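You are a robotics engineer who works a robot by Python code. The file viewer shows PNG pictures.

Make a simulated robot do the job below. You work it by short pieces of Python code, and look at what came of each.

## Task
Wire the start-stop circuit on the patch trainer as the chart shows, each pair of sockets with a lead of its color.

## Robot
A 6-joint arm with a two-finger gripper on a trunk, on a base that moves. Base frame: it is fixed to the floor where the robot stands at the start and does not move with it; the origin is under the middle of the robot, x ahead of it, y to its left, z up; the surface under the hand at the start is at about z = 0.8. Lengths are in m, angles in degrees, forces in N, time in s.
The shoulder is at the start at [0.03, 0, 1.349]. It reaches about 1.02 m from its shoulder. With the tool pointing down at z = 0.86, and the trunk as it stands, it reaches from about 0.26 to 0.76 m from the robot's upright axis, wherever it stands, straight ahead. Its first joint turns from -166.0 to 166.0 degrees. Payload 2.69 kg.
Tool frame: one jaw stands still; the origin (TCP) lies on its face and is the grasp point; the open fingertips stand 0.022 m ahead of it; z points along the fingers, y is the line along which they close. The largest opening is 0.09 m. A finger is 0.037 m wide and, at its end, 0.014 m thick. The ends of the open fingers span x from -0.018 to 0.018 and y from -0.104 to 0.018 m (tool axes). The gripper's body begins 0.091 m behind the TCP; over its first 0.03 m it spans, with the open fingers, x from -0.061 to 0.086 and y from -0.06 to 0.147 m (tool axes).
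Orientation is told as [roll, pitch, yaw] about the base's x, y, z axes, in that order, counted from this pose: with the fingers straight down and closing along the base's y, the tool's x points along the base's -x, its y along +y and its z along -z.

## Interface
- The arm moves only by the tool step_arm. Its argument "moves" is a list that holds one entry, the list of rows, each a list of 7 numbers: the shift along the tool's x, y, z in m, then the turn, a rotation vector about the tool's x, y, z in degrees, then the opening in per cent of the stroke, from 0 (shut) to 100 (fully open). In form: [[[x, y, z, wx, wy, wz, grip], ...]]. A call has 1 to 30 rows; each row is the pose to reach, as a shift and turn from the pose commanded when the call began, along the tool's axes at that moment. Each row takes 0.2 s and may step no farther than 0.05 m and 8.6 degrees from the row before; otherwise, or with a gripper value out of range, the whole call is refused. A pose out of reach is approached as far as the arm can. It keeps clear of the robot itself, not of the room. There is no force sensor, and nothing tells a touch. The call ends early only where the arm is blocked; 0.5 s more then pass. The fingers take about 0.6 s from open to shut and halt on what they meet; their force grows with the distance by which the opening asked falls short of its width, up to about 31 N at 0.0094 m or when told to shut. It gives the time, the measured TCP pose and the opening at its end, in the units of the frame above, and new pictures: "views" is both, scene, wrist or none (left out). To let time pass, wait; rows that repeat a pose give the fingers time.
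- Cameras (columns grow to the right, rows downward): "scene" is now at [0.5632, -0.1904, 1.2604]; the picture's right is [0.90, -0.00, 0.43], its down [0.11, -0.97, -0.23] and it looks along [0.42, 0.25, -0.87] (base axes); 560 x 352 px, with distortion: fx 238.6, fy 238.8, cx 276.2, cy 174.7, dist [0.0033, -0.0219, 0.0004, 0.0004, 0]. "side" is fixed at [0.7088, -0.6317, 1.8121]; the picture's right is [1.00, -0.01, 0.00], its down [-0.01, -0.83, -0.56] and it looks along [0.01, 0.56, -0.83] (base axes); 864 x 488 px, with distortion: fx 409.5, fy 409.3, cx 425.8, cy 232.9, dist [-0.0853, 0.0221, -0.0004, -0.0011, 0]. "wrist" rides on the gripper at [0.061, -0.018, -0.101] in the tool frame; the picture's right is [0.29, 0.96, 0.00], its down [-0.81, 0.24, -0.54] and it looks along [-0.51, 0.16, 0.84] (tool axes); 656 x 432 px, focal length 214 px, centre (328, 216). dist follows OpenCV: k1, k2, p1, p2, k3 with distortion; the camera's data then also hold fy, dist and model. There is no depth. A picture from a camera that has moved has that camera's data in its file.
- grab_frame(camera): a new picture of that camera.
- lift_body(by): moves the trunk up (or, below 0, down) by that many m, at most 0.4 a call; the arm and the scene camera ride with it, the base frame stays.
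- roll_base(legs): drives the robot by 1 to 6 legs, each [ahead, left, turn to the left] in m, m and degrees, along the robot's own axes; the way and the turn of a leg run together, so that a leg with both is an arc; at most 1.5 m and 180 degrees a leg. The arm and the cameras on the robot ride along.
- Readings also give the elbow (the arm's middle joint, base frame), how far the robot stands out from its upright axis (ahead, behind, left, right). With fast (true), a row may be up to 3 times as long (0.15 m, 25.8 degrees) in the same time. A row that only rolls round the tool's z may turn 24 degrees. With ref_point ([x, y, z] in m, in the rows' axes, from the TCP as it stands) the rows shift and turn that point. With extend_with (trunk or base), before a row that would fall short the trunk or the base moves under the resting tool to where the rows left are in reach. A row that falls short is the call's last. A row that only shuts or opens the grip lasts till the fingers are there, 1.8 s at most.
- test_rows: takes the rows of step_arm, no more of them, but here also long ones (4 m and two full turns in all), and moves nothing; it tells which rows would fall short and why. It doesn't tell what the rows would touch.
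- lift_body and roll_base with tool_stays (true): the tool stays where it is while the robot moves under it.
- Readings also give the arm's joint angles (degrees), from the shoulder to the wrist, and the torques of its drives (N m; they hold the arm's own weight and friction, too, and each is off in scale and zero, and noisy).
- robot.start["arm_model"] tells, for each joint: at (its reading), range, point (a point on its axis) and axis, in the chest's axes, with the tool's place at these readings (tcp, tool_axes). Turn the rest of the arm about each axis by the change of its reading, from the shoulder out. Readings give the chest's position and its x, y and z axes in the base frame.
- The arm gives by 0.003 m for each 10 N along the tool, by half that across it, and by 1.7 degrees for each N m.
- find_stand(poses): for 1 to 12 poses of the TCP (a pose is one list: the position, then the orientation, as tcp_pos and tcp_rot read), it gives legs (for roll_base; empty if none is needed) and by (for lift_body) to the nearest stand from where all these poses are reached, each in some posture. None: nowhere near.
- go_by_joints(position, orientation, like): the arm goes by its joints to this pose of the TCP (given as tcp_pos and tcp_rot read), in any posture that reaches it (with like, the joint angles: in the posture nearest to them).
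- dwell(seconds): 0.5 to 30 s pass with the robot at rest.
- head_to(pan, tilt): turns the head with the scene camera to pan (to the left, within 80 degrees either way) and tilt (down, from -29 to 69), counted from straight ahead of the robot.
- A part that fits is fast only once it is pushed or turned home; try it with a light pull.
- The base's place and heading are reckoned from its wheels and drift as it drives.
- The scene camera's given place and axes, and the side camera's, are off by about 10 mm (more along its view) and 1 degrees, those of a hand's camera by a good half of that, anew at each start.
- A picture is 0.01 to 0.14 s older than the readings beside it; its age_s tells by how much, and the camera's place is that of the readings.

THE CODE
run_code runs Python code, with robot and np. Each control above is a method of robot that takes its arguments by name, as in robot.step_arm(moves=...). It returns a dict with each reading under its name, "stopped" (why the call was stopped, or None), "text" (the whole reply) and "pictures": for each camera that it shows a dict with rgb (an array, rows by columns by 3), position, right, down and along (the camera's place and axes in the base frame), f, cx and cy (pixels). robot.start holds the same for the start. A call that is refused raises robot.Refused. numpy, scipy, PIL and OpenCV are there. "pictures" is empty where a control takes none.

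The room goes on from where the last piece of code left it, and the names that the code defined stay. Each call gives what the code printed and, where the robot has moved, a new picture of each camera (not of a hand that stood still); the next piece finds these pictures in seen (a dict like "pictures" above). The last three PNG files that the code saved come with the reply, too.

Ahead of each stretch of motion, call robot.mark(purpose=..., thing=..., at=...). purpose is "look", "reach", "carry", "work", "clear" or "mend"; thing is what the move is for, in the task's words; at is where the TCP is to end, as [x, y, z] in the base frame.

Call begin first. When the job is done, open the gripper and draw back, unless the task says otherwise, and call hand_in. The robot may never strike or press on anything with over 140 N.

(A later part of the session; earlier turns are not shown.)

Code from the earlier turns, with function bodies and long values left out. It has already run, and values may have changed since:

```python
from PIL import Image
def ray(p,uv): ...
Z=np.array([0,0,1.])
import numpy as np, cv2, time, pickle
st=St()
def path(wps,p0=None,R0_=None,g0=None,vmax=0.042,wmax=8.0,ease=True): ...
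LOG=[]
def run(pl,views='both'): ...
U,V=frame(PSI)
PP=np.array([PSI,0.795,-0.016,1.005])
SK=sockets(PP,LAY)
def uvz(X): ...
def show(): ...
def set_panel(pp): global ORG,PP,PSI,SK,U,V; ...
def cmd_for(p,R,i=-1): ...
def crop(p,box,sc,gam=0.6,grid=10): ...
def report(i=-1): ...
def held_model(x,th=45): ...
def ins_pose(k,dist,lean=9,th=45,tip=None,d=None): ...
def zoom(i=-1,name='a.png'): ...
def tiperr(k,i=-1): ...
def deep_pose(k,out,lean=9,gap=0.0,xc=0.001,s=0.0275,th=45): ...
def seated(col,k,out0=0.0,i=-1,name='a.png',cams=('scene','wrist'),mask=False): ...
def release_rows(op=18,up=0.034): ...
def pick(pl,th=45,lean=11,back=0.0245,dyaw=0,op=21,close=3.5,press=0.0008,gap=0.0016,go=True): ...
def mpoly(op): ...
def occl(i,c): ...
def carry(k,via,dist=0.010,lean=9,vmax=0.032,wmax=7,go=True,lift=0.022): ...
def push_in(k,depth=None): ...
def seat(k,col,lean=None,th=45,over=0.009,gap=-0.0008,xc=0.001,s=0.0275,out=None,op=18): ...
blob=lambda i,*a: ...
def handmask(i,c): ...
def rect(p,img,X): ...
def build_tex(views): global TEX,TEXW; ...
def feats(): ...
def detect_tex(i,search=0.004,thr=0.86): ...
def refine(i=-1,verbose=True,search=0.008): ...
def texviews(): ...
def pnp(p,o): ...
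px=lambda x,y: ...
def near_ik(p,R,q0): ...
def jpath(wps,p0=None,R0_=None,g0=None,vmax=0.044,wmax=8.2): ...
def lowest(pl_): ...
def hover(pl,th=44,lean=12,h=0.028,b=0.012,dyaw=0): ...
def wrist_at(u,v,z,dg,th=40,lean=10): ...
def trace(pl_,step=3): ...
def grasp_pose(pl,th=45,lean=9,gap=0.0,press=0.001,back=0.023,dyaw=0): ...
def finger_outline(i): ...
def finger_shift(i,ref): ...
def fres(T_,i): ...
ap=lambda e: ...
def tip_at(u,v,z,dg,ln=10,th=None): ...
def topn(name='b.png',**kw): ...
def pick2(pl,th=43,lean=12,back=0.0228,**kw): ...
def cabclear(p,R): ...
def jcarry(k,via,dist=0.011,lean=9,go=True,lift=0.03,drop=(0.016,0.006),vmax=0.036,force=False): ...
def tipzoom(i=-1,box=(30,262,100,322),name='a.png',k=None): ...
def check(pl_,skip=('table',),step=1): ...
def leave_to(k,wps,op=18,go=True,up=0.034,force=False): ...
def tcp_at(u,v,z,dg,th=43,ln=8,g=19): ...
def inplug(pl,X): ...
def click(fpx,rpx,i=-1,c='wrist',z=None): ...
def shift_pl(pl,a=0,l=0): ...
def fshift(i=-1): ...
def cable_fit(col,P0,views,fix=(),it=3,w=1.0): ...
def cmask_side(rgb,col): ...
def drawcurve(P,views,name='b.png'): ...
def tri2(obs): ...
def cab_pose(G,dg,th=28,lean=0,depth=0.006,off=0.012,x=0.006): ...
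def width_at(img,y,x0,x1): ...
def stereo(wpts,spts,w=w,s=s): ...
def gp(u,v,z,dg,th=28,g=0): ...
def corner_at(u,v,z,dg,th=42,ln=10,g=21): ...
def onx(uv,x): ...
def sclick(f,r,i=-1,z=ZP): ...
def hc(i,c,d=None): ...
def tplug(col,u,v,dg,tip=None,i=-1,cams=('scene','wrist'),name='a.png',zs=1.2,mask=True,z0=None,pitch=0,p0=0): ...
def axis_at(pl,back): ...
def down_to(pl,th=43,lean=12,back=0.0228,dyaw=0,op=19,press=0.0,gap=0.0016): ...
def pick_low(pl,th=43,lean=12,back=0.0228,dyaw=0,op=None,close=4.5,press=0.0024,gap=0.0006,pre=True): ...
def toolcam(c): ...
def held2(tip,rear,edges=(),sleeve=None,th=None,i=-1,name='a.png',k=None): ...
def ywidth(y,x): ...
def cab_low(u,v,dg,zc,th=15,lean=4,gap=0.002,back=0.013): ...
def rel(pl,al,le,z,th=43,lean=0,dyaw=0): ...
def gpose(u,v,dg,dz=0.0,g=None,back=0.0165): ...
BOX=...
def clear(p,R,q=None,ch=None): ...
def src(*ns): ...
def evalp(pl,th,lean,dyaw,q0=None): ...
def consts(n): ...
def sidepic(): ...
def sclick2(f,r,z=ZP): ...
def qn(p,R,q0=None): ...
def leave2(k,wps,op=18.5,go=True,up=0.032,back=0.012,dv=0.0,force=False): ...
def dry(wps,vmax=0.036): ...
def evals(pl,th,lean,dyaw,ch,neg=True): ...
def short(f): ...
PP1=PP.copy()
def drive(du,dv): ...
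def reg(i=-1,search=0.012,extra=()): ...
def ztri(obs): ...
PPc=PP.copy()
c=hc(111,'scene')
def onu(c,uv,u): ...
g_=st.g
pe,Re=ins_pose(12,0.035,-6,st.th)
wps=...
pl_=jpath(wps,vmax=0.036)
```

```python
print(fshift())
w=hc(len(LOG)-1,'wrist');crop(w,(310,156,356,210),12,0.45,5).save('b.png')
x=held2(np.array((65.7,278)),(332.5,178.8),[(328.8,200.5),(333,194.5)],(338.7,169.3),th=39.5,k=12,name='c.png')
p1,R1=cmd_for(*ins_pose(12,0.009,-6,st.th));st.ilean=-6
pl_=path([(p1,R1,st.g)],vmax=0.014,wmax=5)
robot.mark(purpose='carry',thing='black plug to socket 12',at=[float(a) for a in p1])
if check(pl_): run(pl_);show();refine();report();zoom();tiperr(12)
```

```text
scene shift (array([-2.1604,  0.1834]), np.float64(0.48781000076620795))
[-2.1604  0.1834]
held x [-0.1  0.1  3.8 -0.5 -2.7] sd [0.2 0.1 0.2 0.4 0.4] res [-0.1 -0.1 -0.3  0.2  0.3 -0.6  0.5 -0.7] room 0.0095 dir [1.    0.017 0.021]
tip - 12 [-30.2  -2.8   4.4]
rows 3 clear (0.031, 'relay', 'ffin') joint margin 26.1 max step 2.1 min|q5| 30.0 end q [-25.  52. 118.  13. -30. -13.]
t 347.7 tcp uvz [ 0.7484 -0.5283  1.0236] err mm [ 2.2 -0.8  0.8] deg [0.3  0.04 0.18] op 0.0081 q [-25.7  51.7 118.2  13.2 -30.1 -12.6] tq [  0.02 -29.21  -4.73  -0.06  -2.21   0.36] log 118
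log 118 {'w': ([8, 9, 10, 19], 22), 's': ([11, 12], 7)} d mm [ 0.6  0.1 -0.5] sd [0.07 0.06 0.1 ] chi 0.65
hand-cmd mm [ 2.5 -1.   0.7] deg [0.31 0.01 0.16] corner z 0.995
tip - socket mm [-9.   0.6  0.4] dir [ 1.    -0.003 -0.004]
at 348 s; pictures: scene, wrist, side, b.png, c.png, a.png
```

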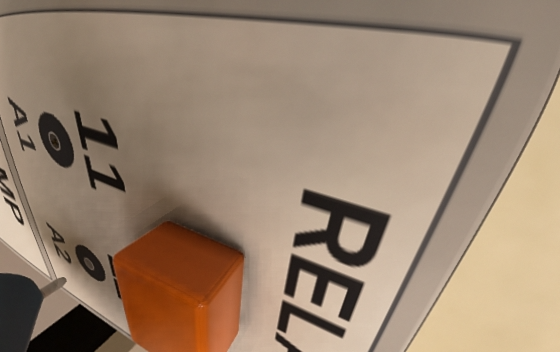

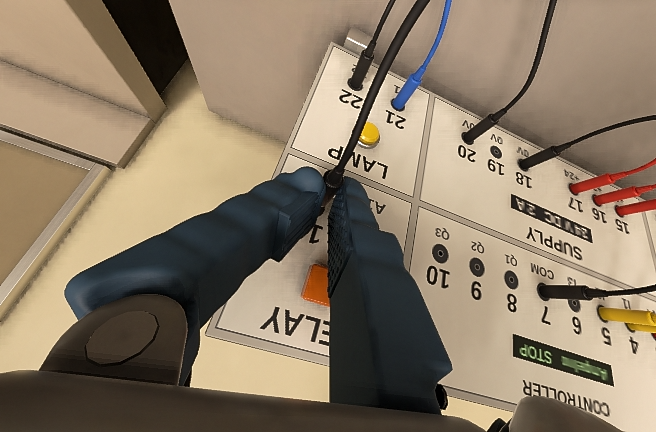

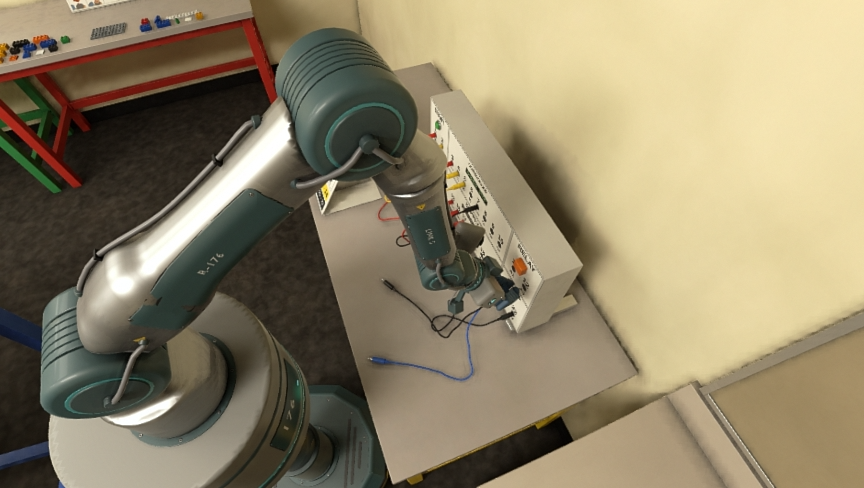

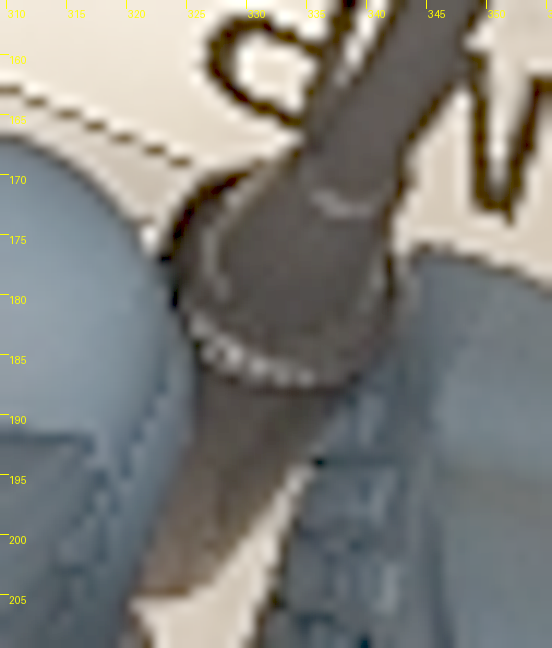

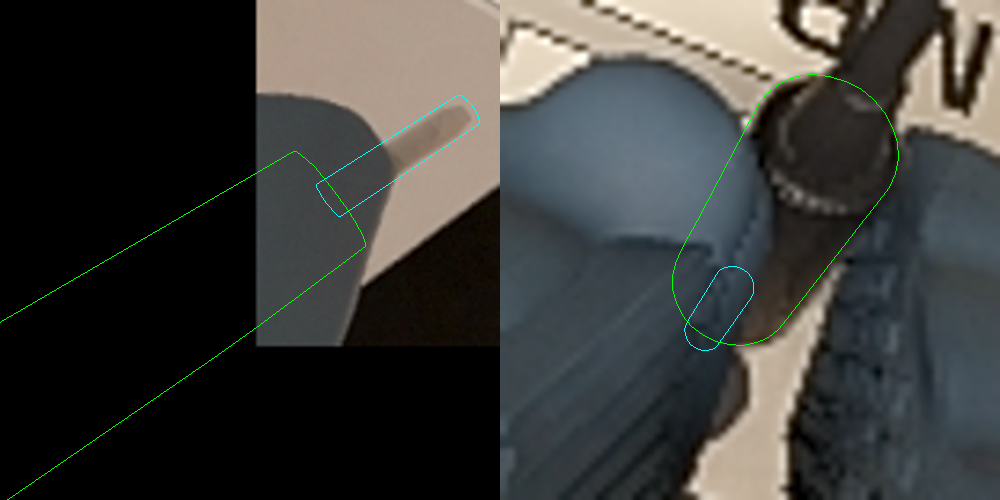

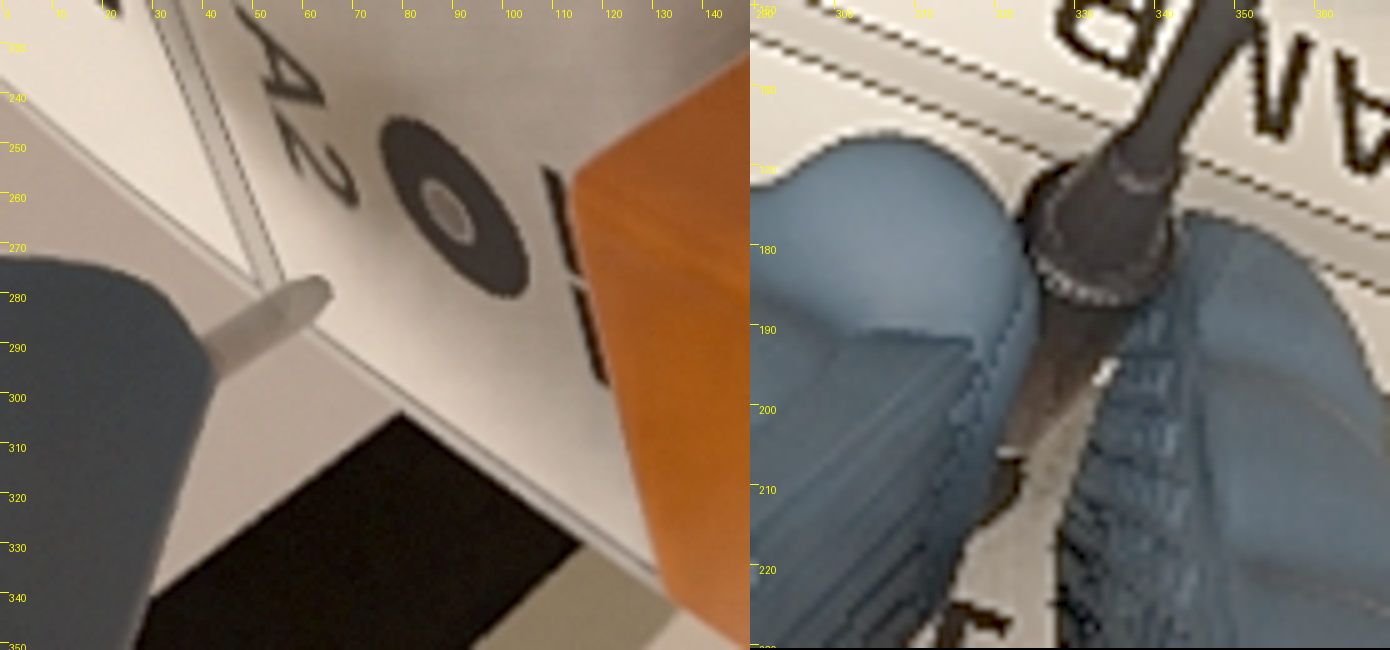

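```python
robot.mark(purpose='work',thing='black plug into socket 12',at=[float(a) for a in st.p+0.016*U])
push_in(12,0.0075)
```

```text
tip - socket mm [-9.   0.6  0.4] dir [ 1.    -0.003 -0.004]
t 349.8 tcp uvz [ 0.7646 -0.5291  1.0233] err mm [ 0.5 -1.   1. ] deg [ 0.01  0.38 -0.08] op 0.0081 q [-25.7  52.5 115.2  15.1 -27.9 -14.9] tq [ -0.5  -30.38  -7.58   0.    -2.72   0.4 ] log 119
log 119 {'w': ([8, 9, 10, 19], 23), 's': ([], 1)} d mm [ 0.8 -0.4 -0.3] sd [0.12 0.12 0.12] chi 0.54
hand-cmd mm [ 0.8 -1.3  0.6] deg [-0.02  0.33 -0.09] corner z 0.9943
tip - socket mm [ 7.1 -0.6 -0.3] dir [ 1.    -0.004 -0.006]
room mm 9.5
at 350 s; pictures: scene, wrist, side, a.png
```

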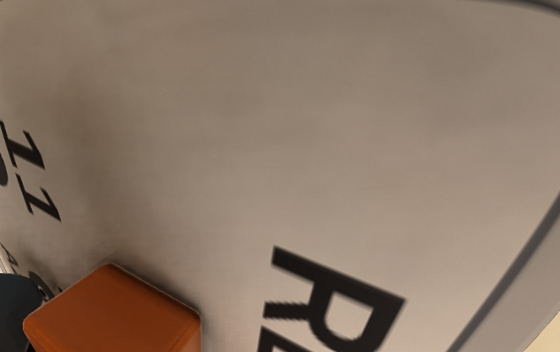

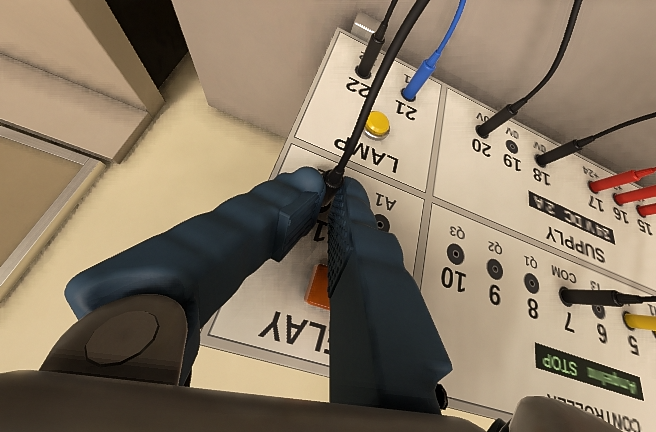

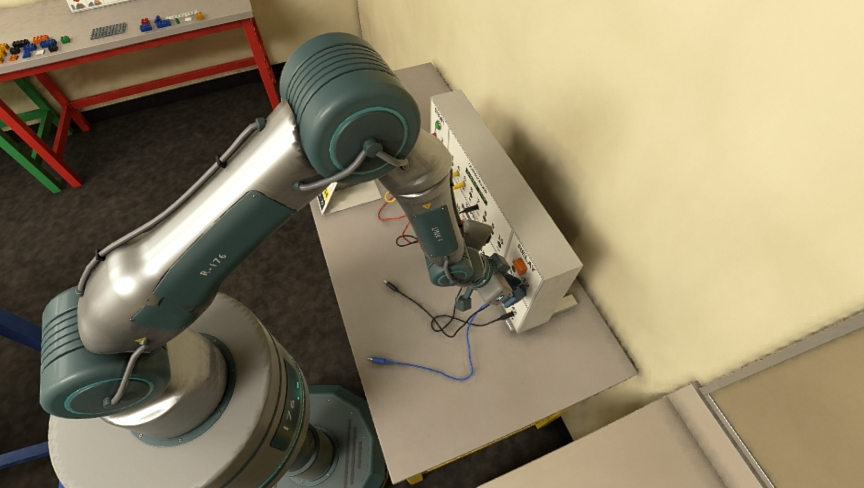

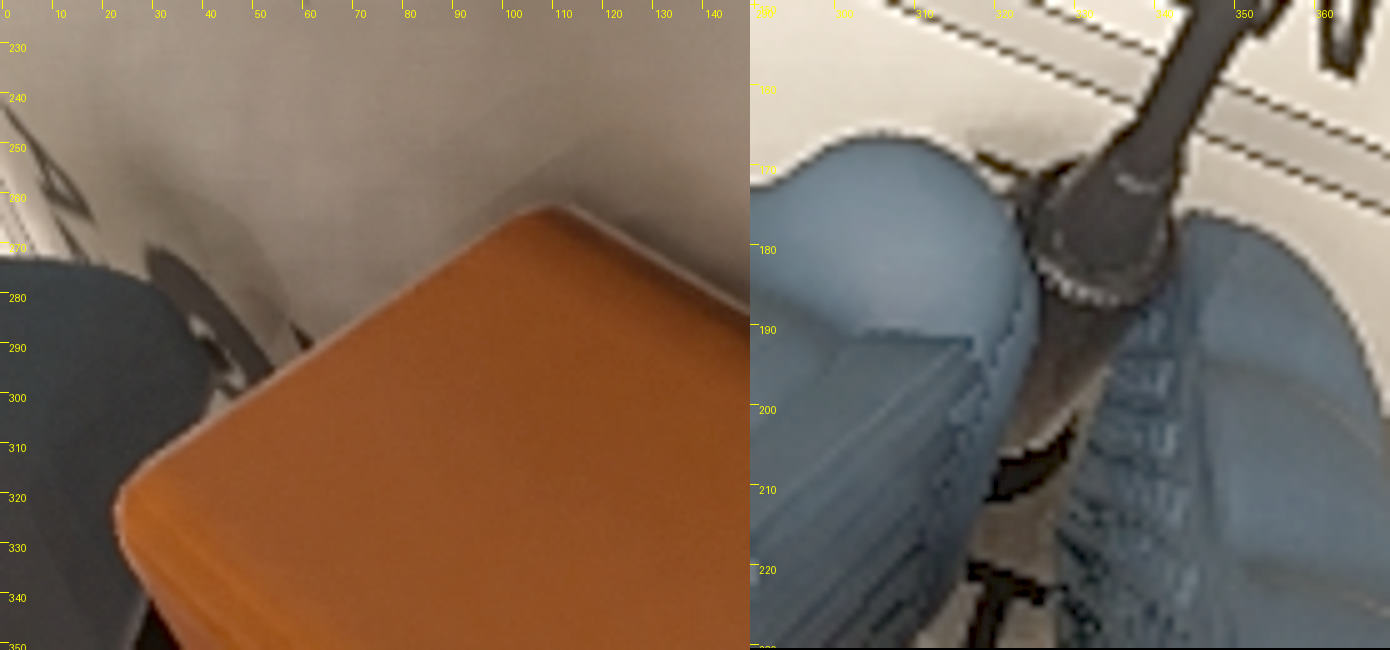

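```python
robot.mark(purpose='work',thing='press the black plug home in socket 12',at=[float(a) for a in deep_pose(12,0,lean=1)[0]])
seat(12,'k',lean=1,th=45,op=18.5)
```

```text
tip - socket mm [ 7.1 -0.6 -0.3] dir [ 1.    -0.004 -0.006]
rows 13 clear (0.013, 'relay', 'ffin') joint margin 29.0 max step 8.2 min|q5| 28.0 end q [-23.  56. 117.   3. -38.   1.]
t 353.8 tcp uvz [ 0.7615 -0.5303  1.0135] err mm [3.1 0.2 1.9] deg [0.09 0.11 0.66] op 0.0105 q [-23.4  55.  117.4   2.8 -37.6   0.5] tq [  1.22 -27.11  -3.18   1.    -1.76   0.41] log 120
log 120 {'w': ([8, 9, 10, 19], 26), 's': ([], 2)} d mm [ 1.6 -0.  -0.6] sd [0.12 0.09 0.12] chi 0.5
hand-cmd mm [ 4.3 -0.5  1.2] deg [0.01 0.09 0.63] corner z 0.9845
  edges {'scene': 15, 'wrist': 27} median px 0.21 sd [0.1 0.5 0.4 0.1 0.1]
socket 12 gap mm 1.2 pitch,yaw [ 1.3 -2.6] off [-0.4 -0.9]
at 354 s; pictures: scene, wrist, side, a.png
```

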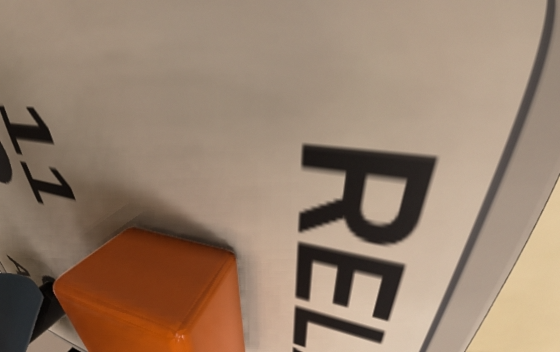

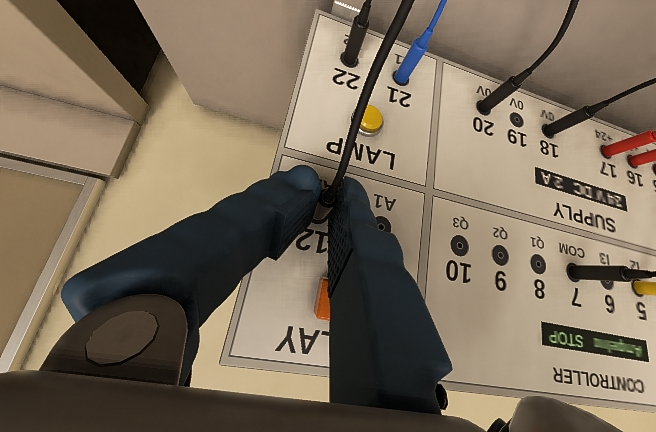

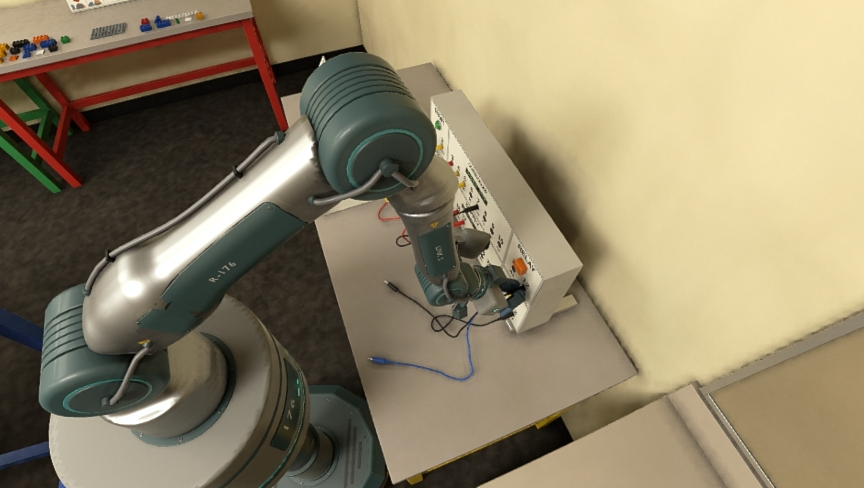

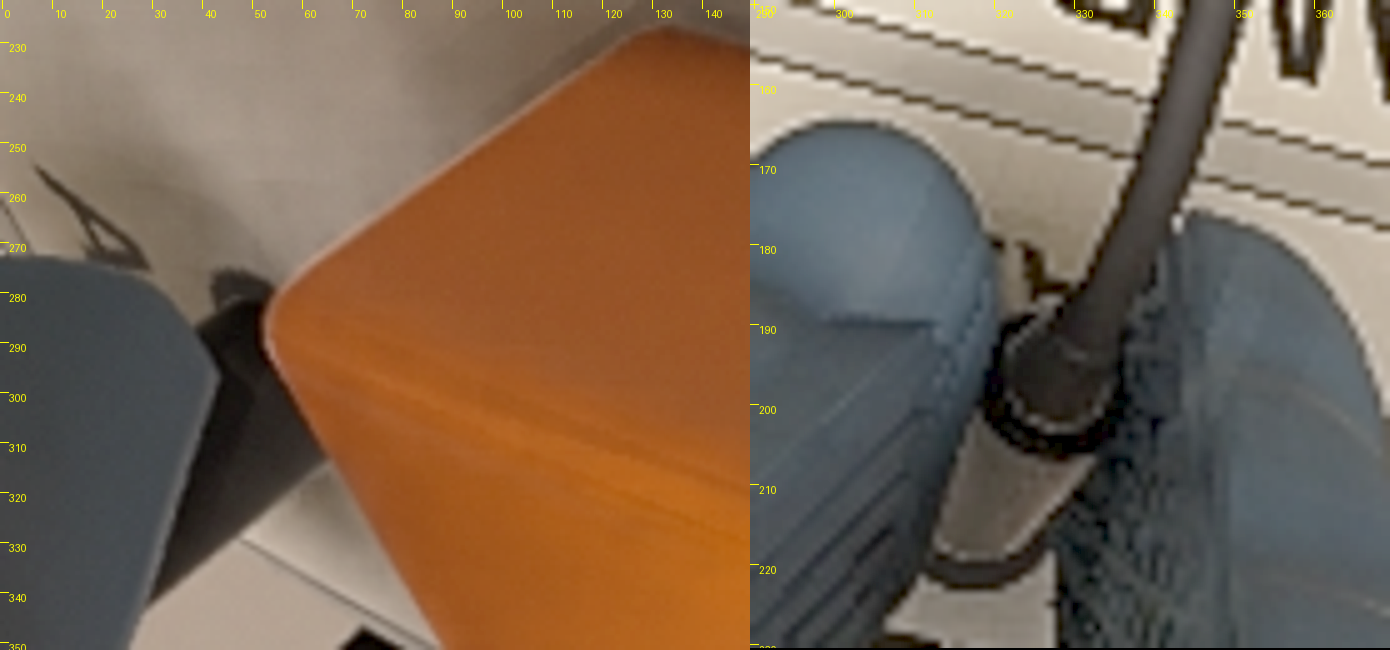

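```python
seated('k',12,cams=('wrist',),name='a.png')
i=len(LOG)-1
for j,k,PPx in ((105,20,PP1),(100,22,PP1)):
    PPc=PP.copy();set_panel(PPx);seated('k',k,i=j,cams=('wrist',),name=None);set_panel(PPc)
sd=sidepic();crop(sd,(370,265,500,390),8,0.7,10).save('b.png')
```

```text
edges {'wrist': 26} median px 0.25 sd [1.9 1.2 0.8 0.3 0.5]
socket 12 gap mm -0.0 pitch,yaw [ 2.6 -3.5] off [-0.2 -1.2]
  edges {'wrist': 29} median px 0.23 sd [1.6 0.7 0.7 0.3 0.3]
socket 20 gap mm -0.5 pitch,yaw [-0.2 -2.3] off [-0.  -0.9]
  edges {'wrist': 18} median px 0.14 sd [2.  3.2 2.4 0.2 0.3]
socket 22 gap mm 3.1 pitch,yaw [0.9 0.6] off [-0.2 -0.2]
at 354 s; pictures: a.png, b.png
```

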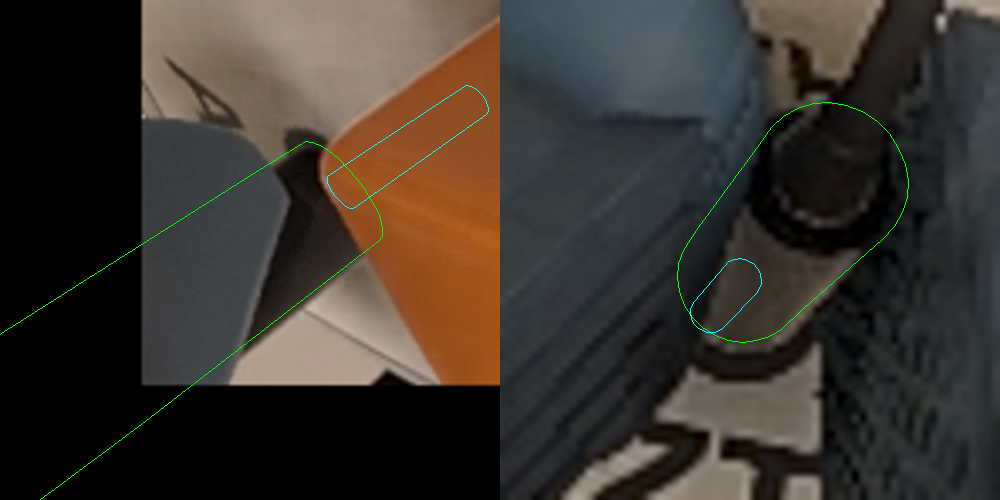

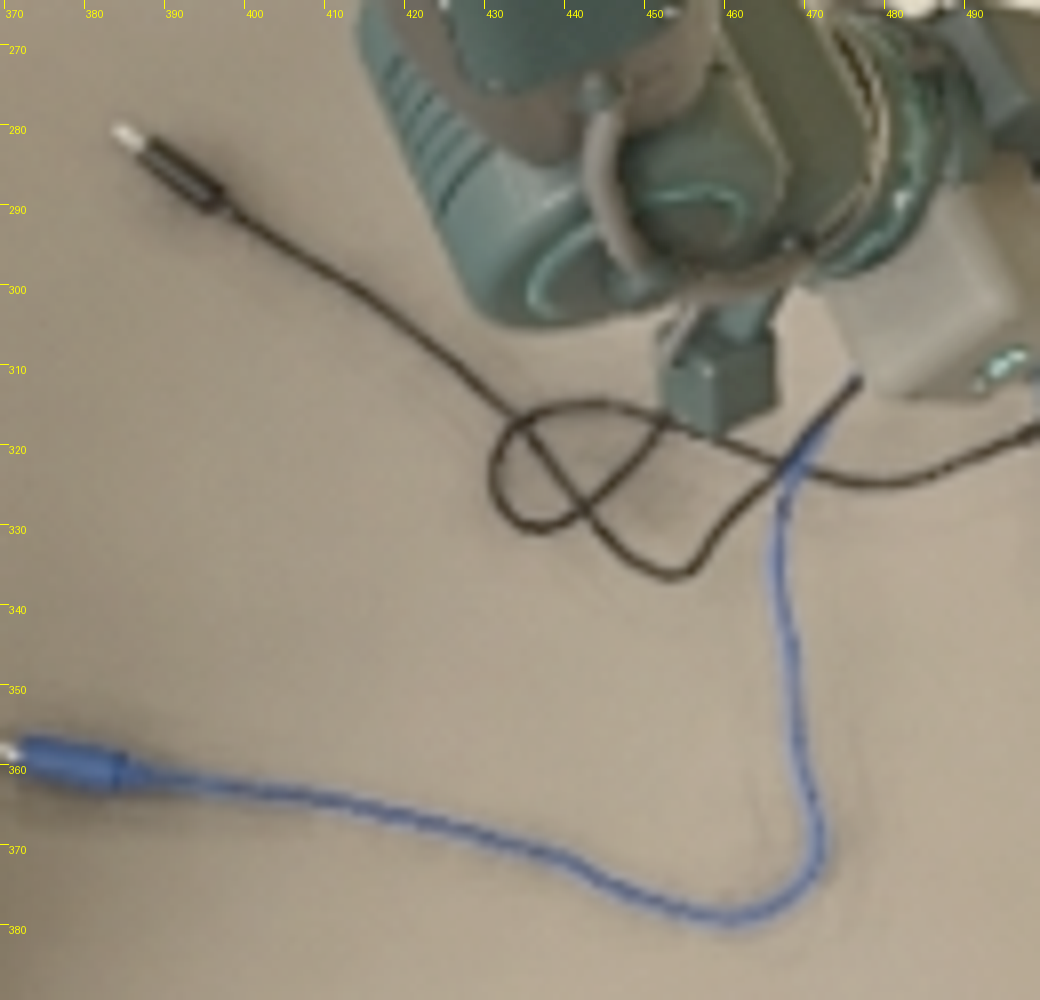

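```python
kc=sclick2((387.6,283),(397,289.6));bb=sclick2((372.3,358.7),(385,360.7))
q0=np.array([-40,70,100,30,-40,0.])
for th in (42,45):
  for yw in (-3,-8,-12):
    t,d=held_model(np.array([-1,0,4,0,yw]),th);o=[]
    for ln in (-6,0,5):
        p,R=ins_pose(19,-0.008,ln,th,tip=t,d=d);q=qn(p,R,q0);o.append((ln,clear(p,R,q,st.ch)))
    print(th,yw,o)
for th in (45,48,51):
    o=[]
    for ln in (-6,0,5):
        p,R=deep_pose(19,-0.003,lean=ln,th=th);q=qn(p,R,q0);o.append((ln,clear(p,R,q,st.ch)))
    print('deep',th,o)
for dy in (0,8): print(evalp(kc,44,12,dy))
for dy in (0,-10,-18): print('blue',evalp(bb,42,12,dy))
```

```text
[  0.538  -0.314 121.713] 0.033
[  0.437  -0.5   150.067] 0.032
42 -3 [(-6, (0.013, 'plug18', 'ffin')), (0, (0.01, 'plug7', 'head')), (5, (0.006, 'plug7', 'head'))]
42 -8 [(-6, (0.014, 'plug18', 'ffin')), (0, (0.012, 'plug20', 'mfin')), (5, (0.009, 'plug20', 'mfin'))]
42 -12 [(-6, (0.015, 'plug20', 'mfin')), (0, (0.012, 'plug20', 'mfin')), (5, (0.009, 'plug20', 'mfin'))]
45 -3 [(-6, (0.013, 'plug18', 'ffin')), (0, (0.011, 'plug20', 'mfin')), (5, (0.008, 'plug20', 'mfin'))]
45 -8 [(-6, (0.014, 'plug18', 'ffin')), (0, (0.011, 'plug20', 'mfin')), (5, (0.008, 'plug20', 'mfin'))]
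45 -12 [(-6, (0.014, 'plug20', 'mfin')), (0, (0.011, 'plug20', 'mfin')), (5, (0.008, 'plug20', 'mfin'))]
deep 45 [(-6, (0.003, 'plug18', 'ffin')), (0, (0.001, 'plug20', 'mfin')), (5, (-0.002, 'plug20', 'mfin'))]
deep 48 [(-6, (0.002, 'plug18', 'ffin')), (0, (-0.0, 'plug20', 'mfin')), (5, (-0.003, 'plug20', 'mfin'))]
deep 51 [(-6, (0.001, 'plug18', 'ffin')), (0, (-0.001, 'plug20', 'mfin')), (5, (-0.004, 'plug20', 'mfin'))]
[([-31.0, 84.0, 83.0, -132.0, -53.0, 31.0], 32, (0.019, 'table', 'mfin'))]
[([-32.0, 85.0, 79.0, -139.0, -57.0, 32.0], 25, (0.019, 'table', 'mfin'))]
blue [([-20.0, 81.0, 96.0, -164.0, -46.0, 19.0], 0, (0.019, 'table', 'mfin'))]
blue [([-17.0, 81.0, 97.0, -157.0, -45.0, 18.0], 7, (0.019, 'table', 'mfin'))]
blue [([-14.0, 81.0, 99.0, -151.0, -43.0, 17.0], 13, (0.019, 'table', 'mfin'))]
at 354 s; pictures: none, as the robot has not moved
```

```python
ph,Rh=hover(kc,th=43,lean=12,h=0.03,b=0.008,dyaw=1)
wps=[tcp_at(0.665,-0.475,1.055,25,45,5),tcp_at(0.565,-0.37,0.99,82,44,10,20),(ph+0.045*Z,Rh,21),(ph,Rh,21)]
pl_=leave2(12,wps,op=18.5,back=0.03,up=0.024,dv=0.0,go=False);trace(pl_,2)
for p,R,g in pl_[:5]: print(uvz(p+R@np.array([-.018,0.007,.022])).round(4))
robot.mark(purpose='reach',thing='black lead for 12-19, second plug',at=[float(a) for a in ph])
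pl_=leave2(12,wps,op=18.5,back=0.03,up=0.024,dv=0.0,go=True)
```

```text
rows 17 clear (0.037, 'plug12', 'wrist') joint margin 15.1 max step 16.4 min|q5| 43.0 end q [ -31.   80.   87. -134.  -53.   31.]
lowest finger z 0.875 first rows [[0.758, -0.53, 1.012], [0.742, -0.529, 1.026], [0.709, -0.524, 1.045]]
0 [ 0.758 -0.531  1.012] [-23.  55. 117.   3. -38.   1.] (0.005, 'plug12', 'ffin')
2 [ 0.742 -0.529  1.026] [-24.  53. 121.   3. -39.   1.] (0.025, 'plug12', 'ffin')
4 [ 0.691 -0.509  1.051] [-21.  48. 130. -14. -43.   5.] (0.072, 'plug12', 'mfin')
6 [ 0.661 -0.468  1.055] [-20.  47. 132. -34. -44.   9.] (0.089, 'plug12', 'mfin')
8 [ 0.634 -0.426  1.046] [-20.  49. 130. -51. -45.  11.] (0.11, 'plug12', 'mfin')
10 [ 0.606 -0.395  1.026] [-21.  52. 126. -68. -45.  14.] (0.128, 'plug12', 'mfin')
12 [ 0.577 -0.374  1.001] [-22.  56. 121. -85. -45.  17.] (0.134, 'chest', 'head')
14 [ 0.553 -0.362  0.977] [ -24.   60.  115. -102.  -46.   21.] (0.136, 'relay', 'wrist')
16 [ 0.544 -0.349  0.955] [ -27.   65.  106. -119.  -50.   26.] (0.092, 'relay', 'wrist')
18 [ 0.551 -0.344  0.908] [ -30.   73.   93. -134.  -54.   32.] (0.046, 'relay', 'wrist')
20 [ 0.553 -0.343  0.857] [ -31.   80.   87. -134.  -53.   31.] (0.037, 'plug12', 'wrist')
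[ 0.7867 -0.5236  1.0088]
[ 0.7867 -0.5226  1.0088]
[ 0.7703 -0.522   1.0229]
[ 0.7367 -0.5156  1.0423]
[ 0.7173 -0.4961  1.0485]
rows 17 clear (0.037, 'plug12', 'wrist') joint margin 15.1 max step 16.4 min|q5| 43.0 end q [ -31.   80.   87. -134.  -53.   31.]
lowest finger z 0.875 first rows [[0.758, -0.53, 1.012], [0.742, -0.529, 1.026], [0.709, -0.524, 1.045]]
t 359.1 tcp uvz [ 0.5558 -0.3423  0.8589] err mm [2.5 1.2 2.1] deg [-0.07  0.05  0.55] op 0.0184 q [ -30.9   79.4   86.9 -133.9  -52.9   31.3] tq [ -0.12 -31.75  -4.44   0.28  -1.96   0.18] log 121
log 121 {'w': ([], 0), 's': ([], 0)} d mm [0. 0. 0.] sd [0.7 0.7 0.7] chi None
hand-cmd mm [2.2 0.8 1.7] deg [-0.01  0.04  0.48] corner z 0.8313
at 359 s; pictures: scene, wrist, side
```

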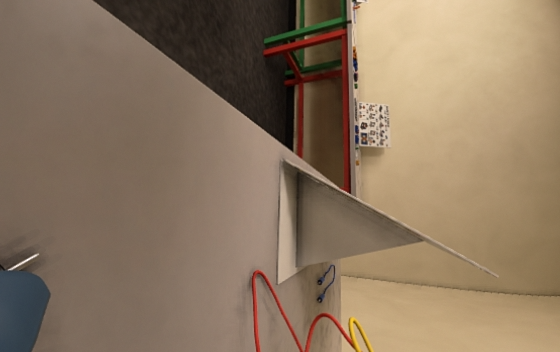

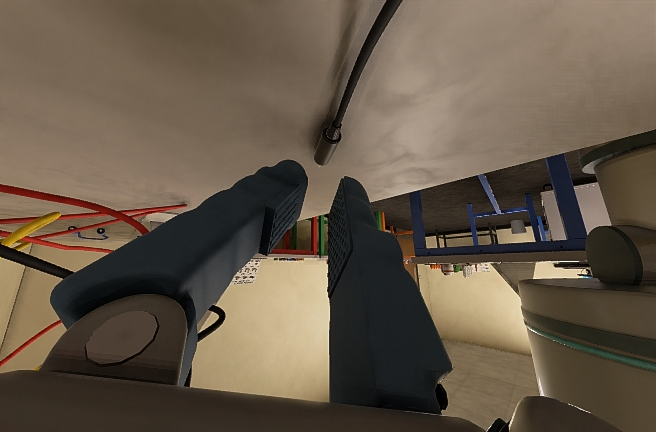

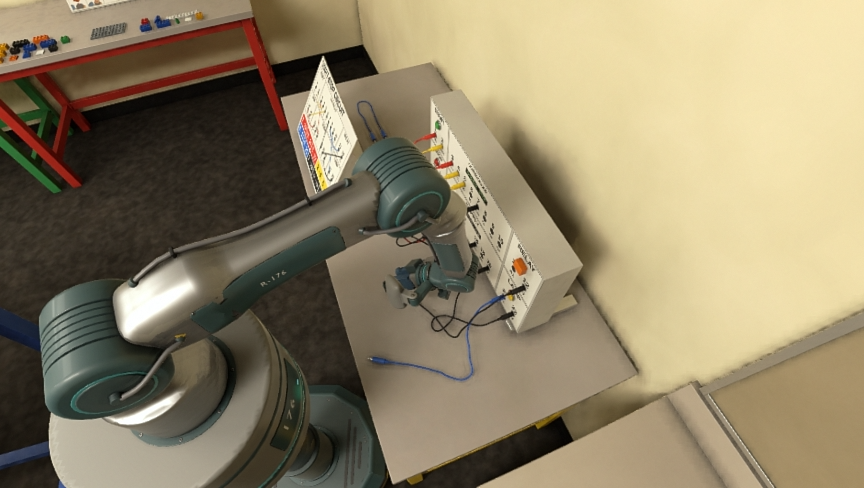

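```python
i=len(LOG)-1;s_=fshift();LOG[i]['ss']=s_
w=hc(i,'wrist');a_=crop(w,(305,110,355,175),10,0.45,5);b_=crop(hc(i,'scene'),(0,235,60,285),10,0.6,5)
im=Image.new('RGB',(1100,650));im.paste(a_,(0,0));im.paste(b_,(500,0));im.save('b.png')
c0=click((321,159.5),(333,134.5));print(c0)
pl=tplug('k',*c0,cams=('wrist',),zs=0.05)
pl2=tplug('k',*pl[:3],tip=np.array((39,253.5)),cams=('wrist',),zs=1.5,pitch=3,name='c.png')
```

```text
scene shift (array([ 8.4034, -3.5442]), np.float64(0.25236504395488313))
click len 0.0338
(np.float64(0.537368869489941), np.float64(-0.31448944219853736), 119.95361950978028)
  edges {'wrist': 74} median px 0.11 sd [0.2 0.2 0.3 0.1 0. ]
plug u,v,dir,z,pitch [  0.5387  -0.3162 120.5892   0.8066  -0.0005] moved [ 1.3 -1.7  0.6 -0.  -0. ]
  edges {'wrist': 72} median px 0.25 sd [0.2 0.2 0.4 0.2 0.7]
plug u,v,dir,z,pitch [  0.5412  -0.3189 121.213    0.8082  -1.9984] moved [ 2.4 -2.7  0.6  1.6 -2. ]
at 359 s; pictures: b.png, a.png, c.png
```

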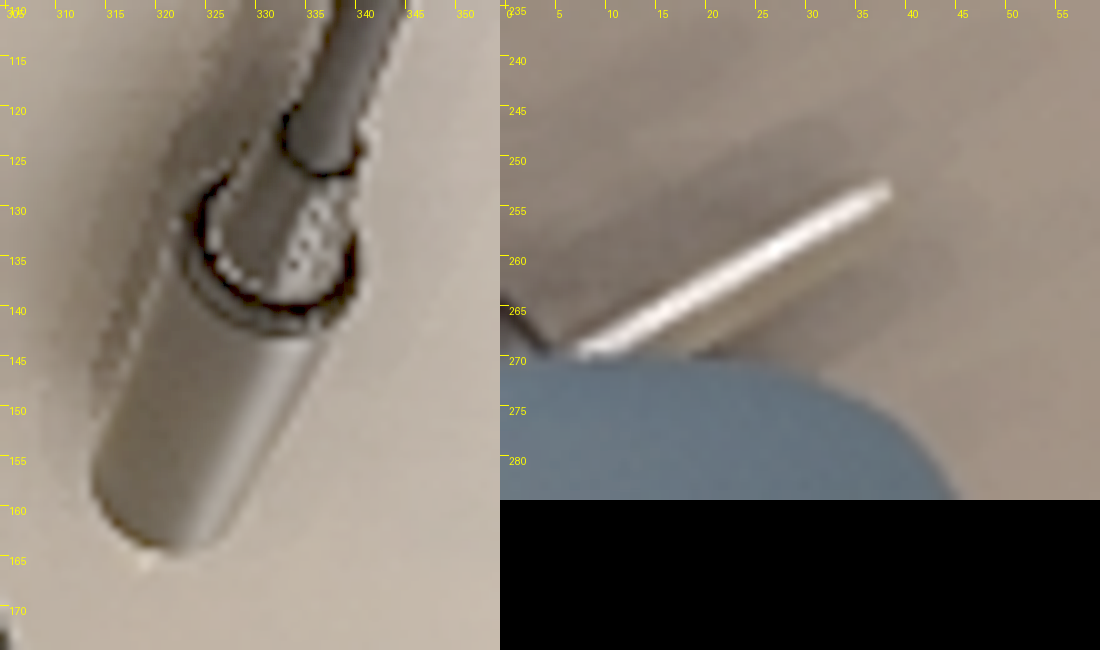

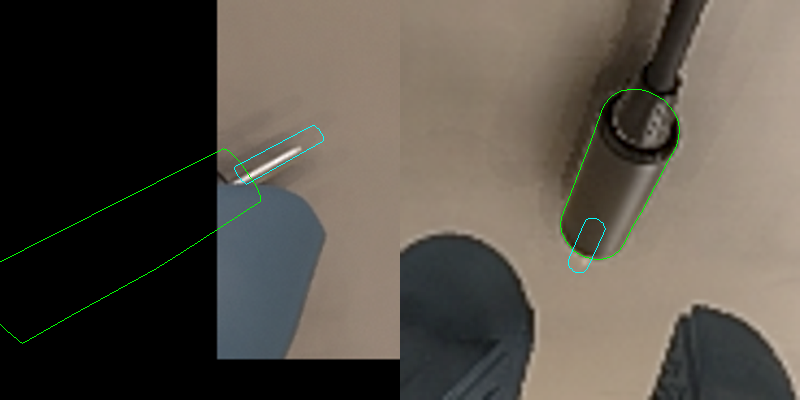

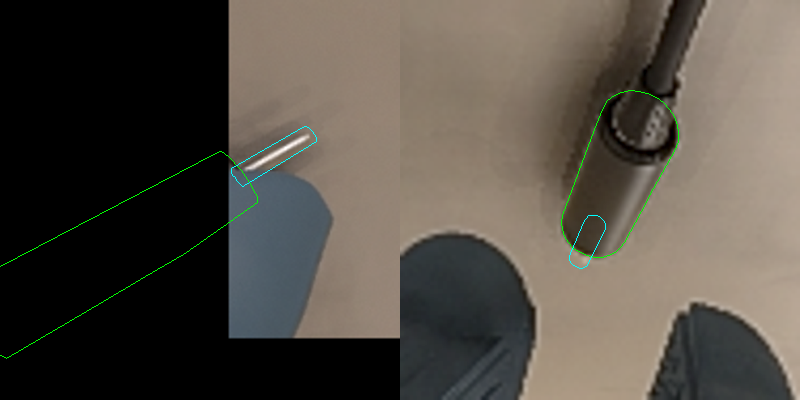

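```python
pl=(0.5395,-0.3170,120.8,0.8069,0.0)
kw=dict(th=43,lean=12,back=0.0232,dyaw=2,gap=0.001,press=0.0029)
pg,Rg=grasp_pose(pl,**kw)
robot.mark(purpose='reach',thing='black lead for 12-19, second plug',at=[float(a) for a in pg])
pick2(pl,op=21,**kw)
```

```text
rows 6 clear (0.016, 'table', 'mfin') joint margin 30.8 max step 1.7 min|q5| 52.0 end q [ -31.   84.   83. -133.  -52.   30.]
t 361.4 tcp uvz [ 0.5508 -0.3404  0.8263] err mm [ 1.2 -0.8  2.8] deg [0.09 0.23 0.31] op 0.0094 q [ -31.1   83.8   83.2 -132.8  -52.6   30.8] tq [  0.47 -28.46  -4.7    0.05  -1.13   0.2 ] log 122
log 122 {'w': ([], 0), 's': ([], 0)} d mm [0. 0. 0.] sd [0.7 0.7 0.7] chi None
hand-cmd mm [2.  0.  3.2] deg [0.16 0.23 0.27] corner z 0.7995
at 361 s; pictures: scene, wrist, side, a.png
```

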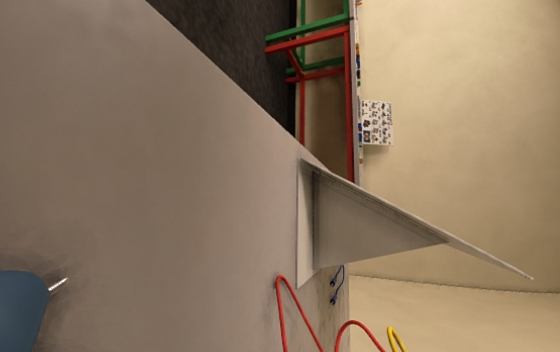

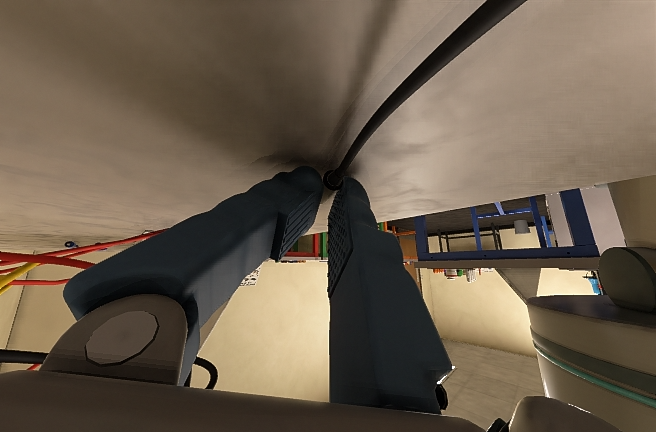

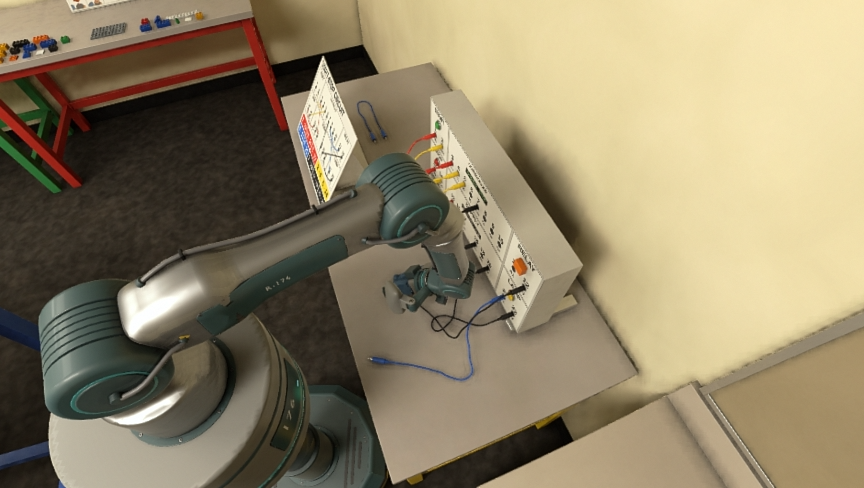

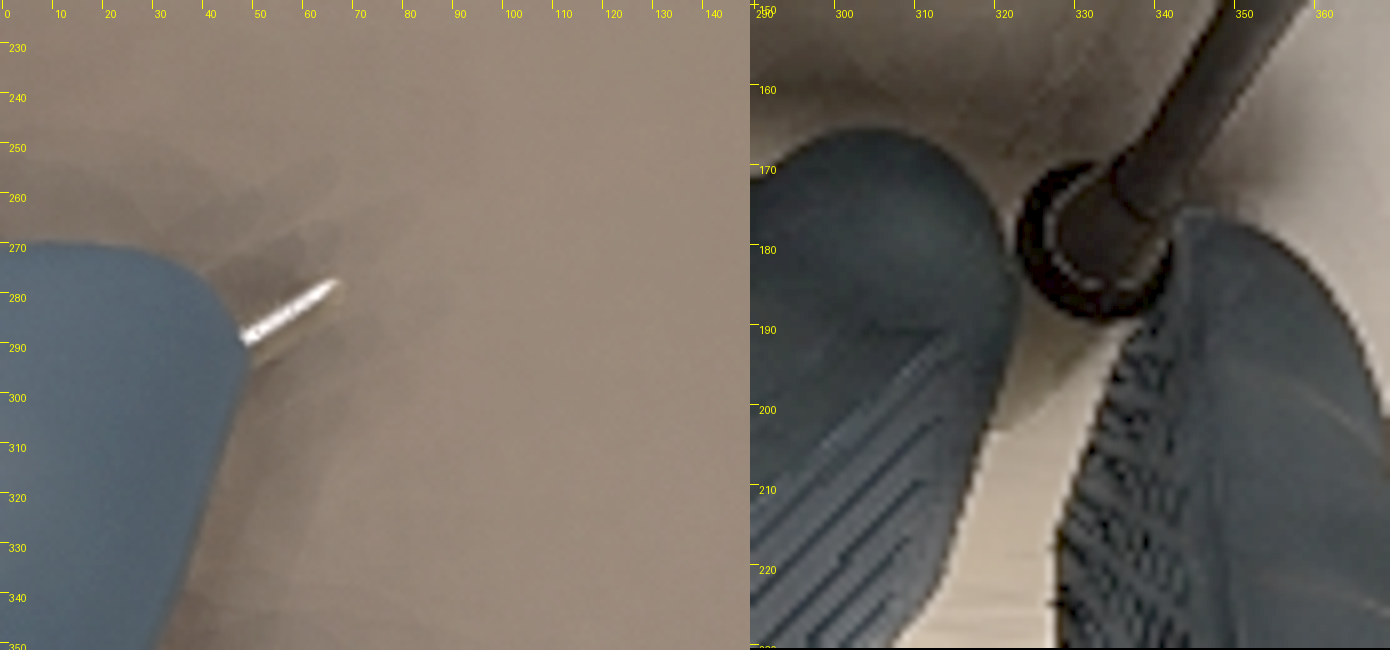

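```python
s_=fshift()
w=hc(len(LOG)-1,'wrist');crop(w,(310,156,356,210),12,0.45,5).save('b.png')
x=held2(np.array((68.5,278.3))-s_,(332.5,180.3),[(327.5,198.5),(332.5,193.5)],(339,172.3),th=43)
via=[tip_at(0.595,-0.365,0.885,82,10),tip_at(0.685,-0.385,0.90,28,4),tip_at(0.745,-0.365,0.882,3,-1)]
pl_=jcarry(19,via,lean=-2,lift=0.028,go=False,vmax=0.034);trace(pl_,2)
```

```text
scene shift (array([ 8.5147, -3.5975]), np.float64(0.16234879193006466))
held x [-1.8 -0.5  4.3 -2.1 -5.2] sd [0.2 0.1 0.2 0.4 0.4] res [-0.  -0.1 -0.7 -0.4  0.7  0.1  0.4 -1. ] room 0.01 dir [-0.468  0.882 -0.051]
rows 19 clear (0.026, 'plug20', 'mfin') joint margin 25.5 max step 13.8 min|q5| 40.0 end q [-45.  74. 100.  24. -40.  -6.]
0 [ 0.552 -0.339  0.84 ] [ -31.   82.   85. -133.  -52.   31.] (0.033, 'table', 'mfin')
2 [ 0.555 -0.359  0.883] [ -26.   75.   96. -122.  -49.   26.] (0.049, 'plug12', 'wrist')
4 [ 0.573 -0.387  0.898] [ -21.   72.  104. -108.  -46.   21.] (0.08, 'plug12', 'wrist')
6 [ 0.589 -0.399  0.907] [-19.  70. 110. -89. -44.  15.] (0.101, 'table', 'mfin')
8 [ 0.605 -0.389  0.916] [-21.  68. 115. -67. -46.  10.] (0.109, 'table', 'mfin')
10 [ 0.625 -0.384  0.92 ] [-26.  68. 120. -44. -50.   6.] (0.111, 'plug20', 'mfin')
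12 [ 0.647 -0.394  0.919] [-31.  67. 122. -20. -52.   2.] (0.106, 'plug20', 'mfin')
14 [ 0.672 -0.396  0.91 ] [-39.  68. 118.   5. -48.   0.] (0.092, 'plug20', 'mfin')
16 [ 0.711 -0.356  0.9  ] [-46.  70. 108.  24. -42.  -2.] (0.056, 'plug20', 'mfin')
18 [ 0.746 -0.35   0.881] [-45.  74. 100.  24. -40.  -6.] (0.018, 'plug20', 'mfin')
at 361 s; pictures: b.png, a.png
```

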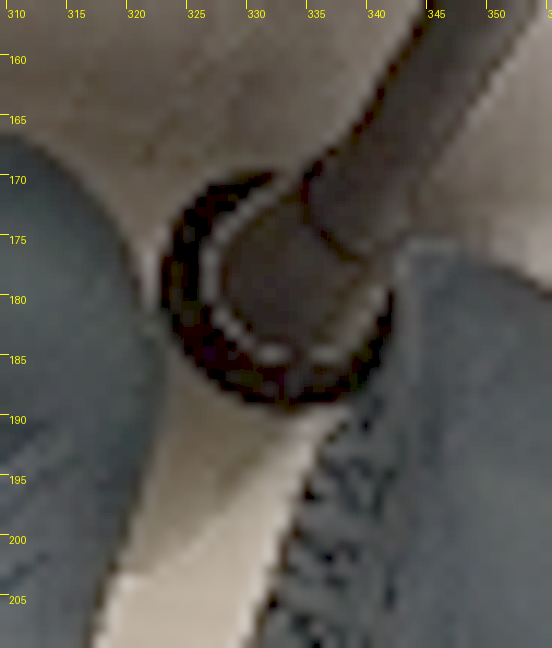

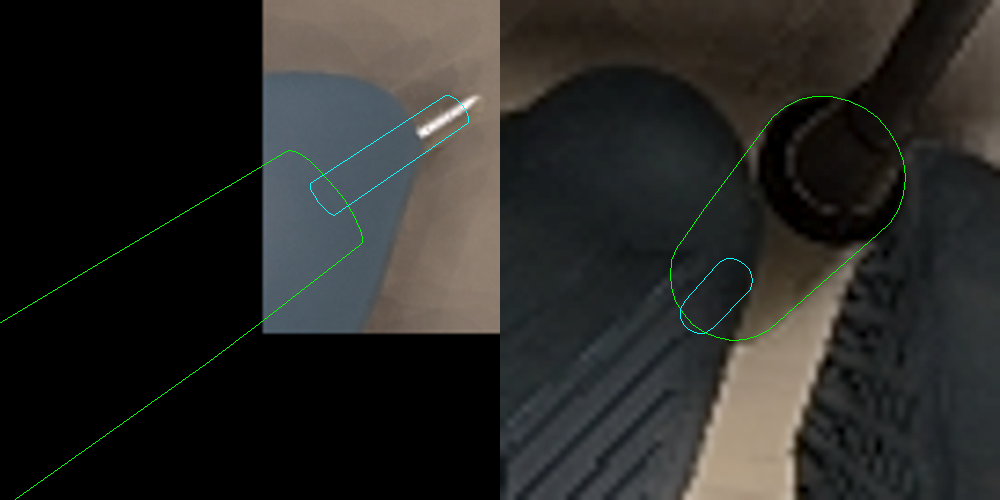

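```python
robot.mark(purpose='carry',thing='black plug to socket 19',at=[float(a) for a in ins_pose(19,0.011,-2,st.th)[0]])
pl_=jcarry(19,via,lean=-2,lift=0.028,go=True,vmax=0.034,dist=0.012)
```

```text
rows 19 clear (0.027, 'plug20', 'mfin') joint margin 25.5 max step 13.7 min|q5| 40.0 end q [-45.  74. 101.  24. -40.  -6.]
t 365.7 tcp uvz [ 0.7473 -0.3508  0.8815] err mm [ 2.5 -0.8  0.7] deg [0.15 0.21 0.29] op 0.0094 q [-44.8  74.2 100.7  23.5 -40.3  -5.5] tq [ -1.07 -31.    -4.01   0.02  -2.02   0.32] log 123
log 123 {'w': ([], 13), 's': ([19], 7)} d mm [ 0.5 -0.7 -0.7] sd [0.07 0.07 0.09] chi 0.85
hand-cmd mm [ 3.1 -1.   0.2] deg [0.1  0.19 0.27] corner z 0.8526
at 366 s; pictures: scene, wrist, side, a.png
```

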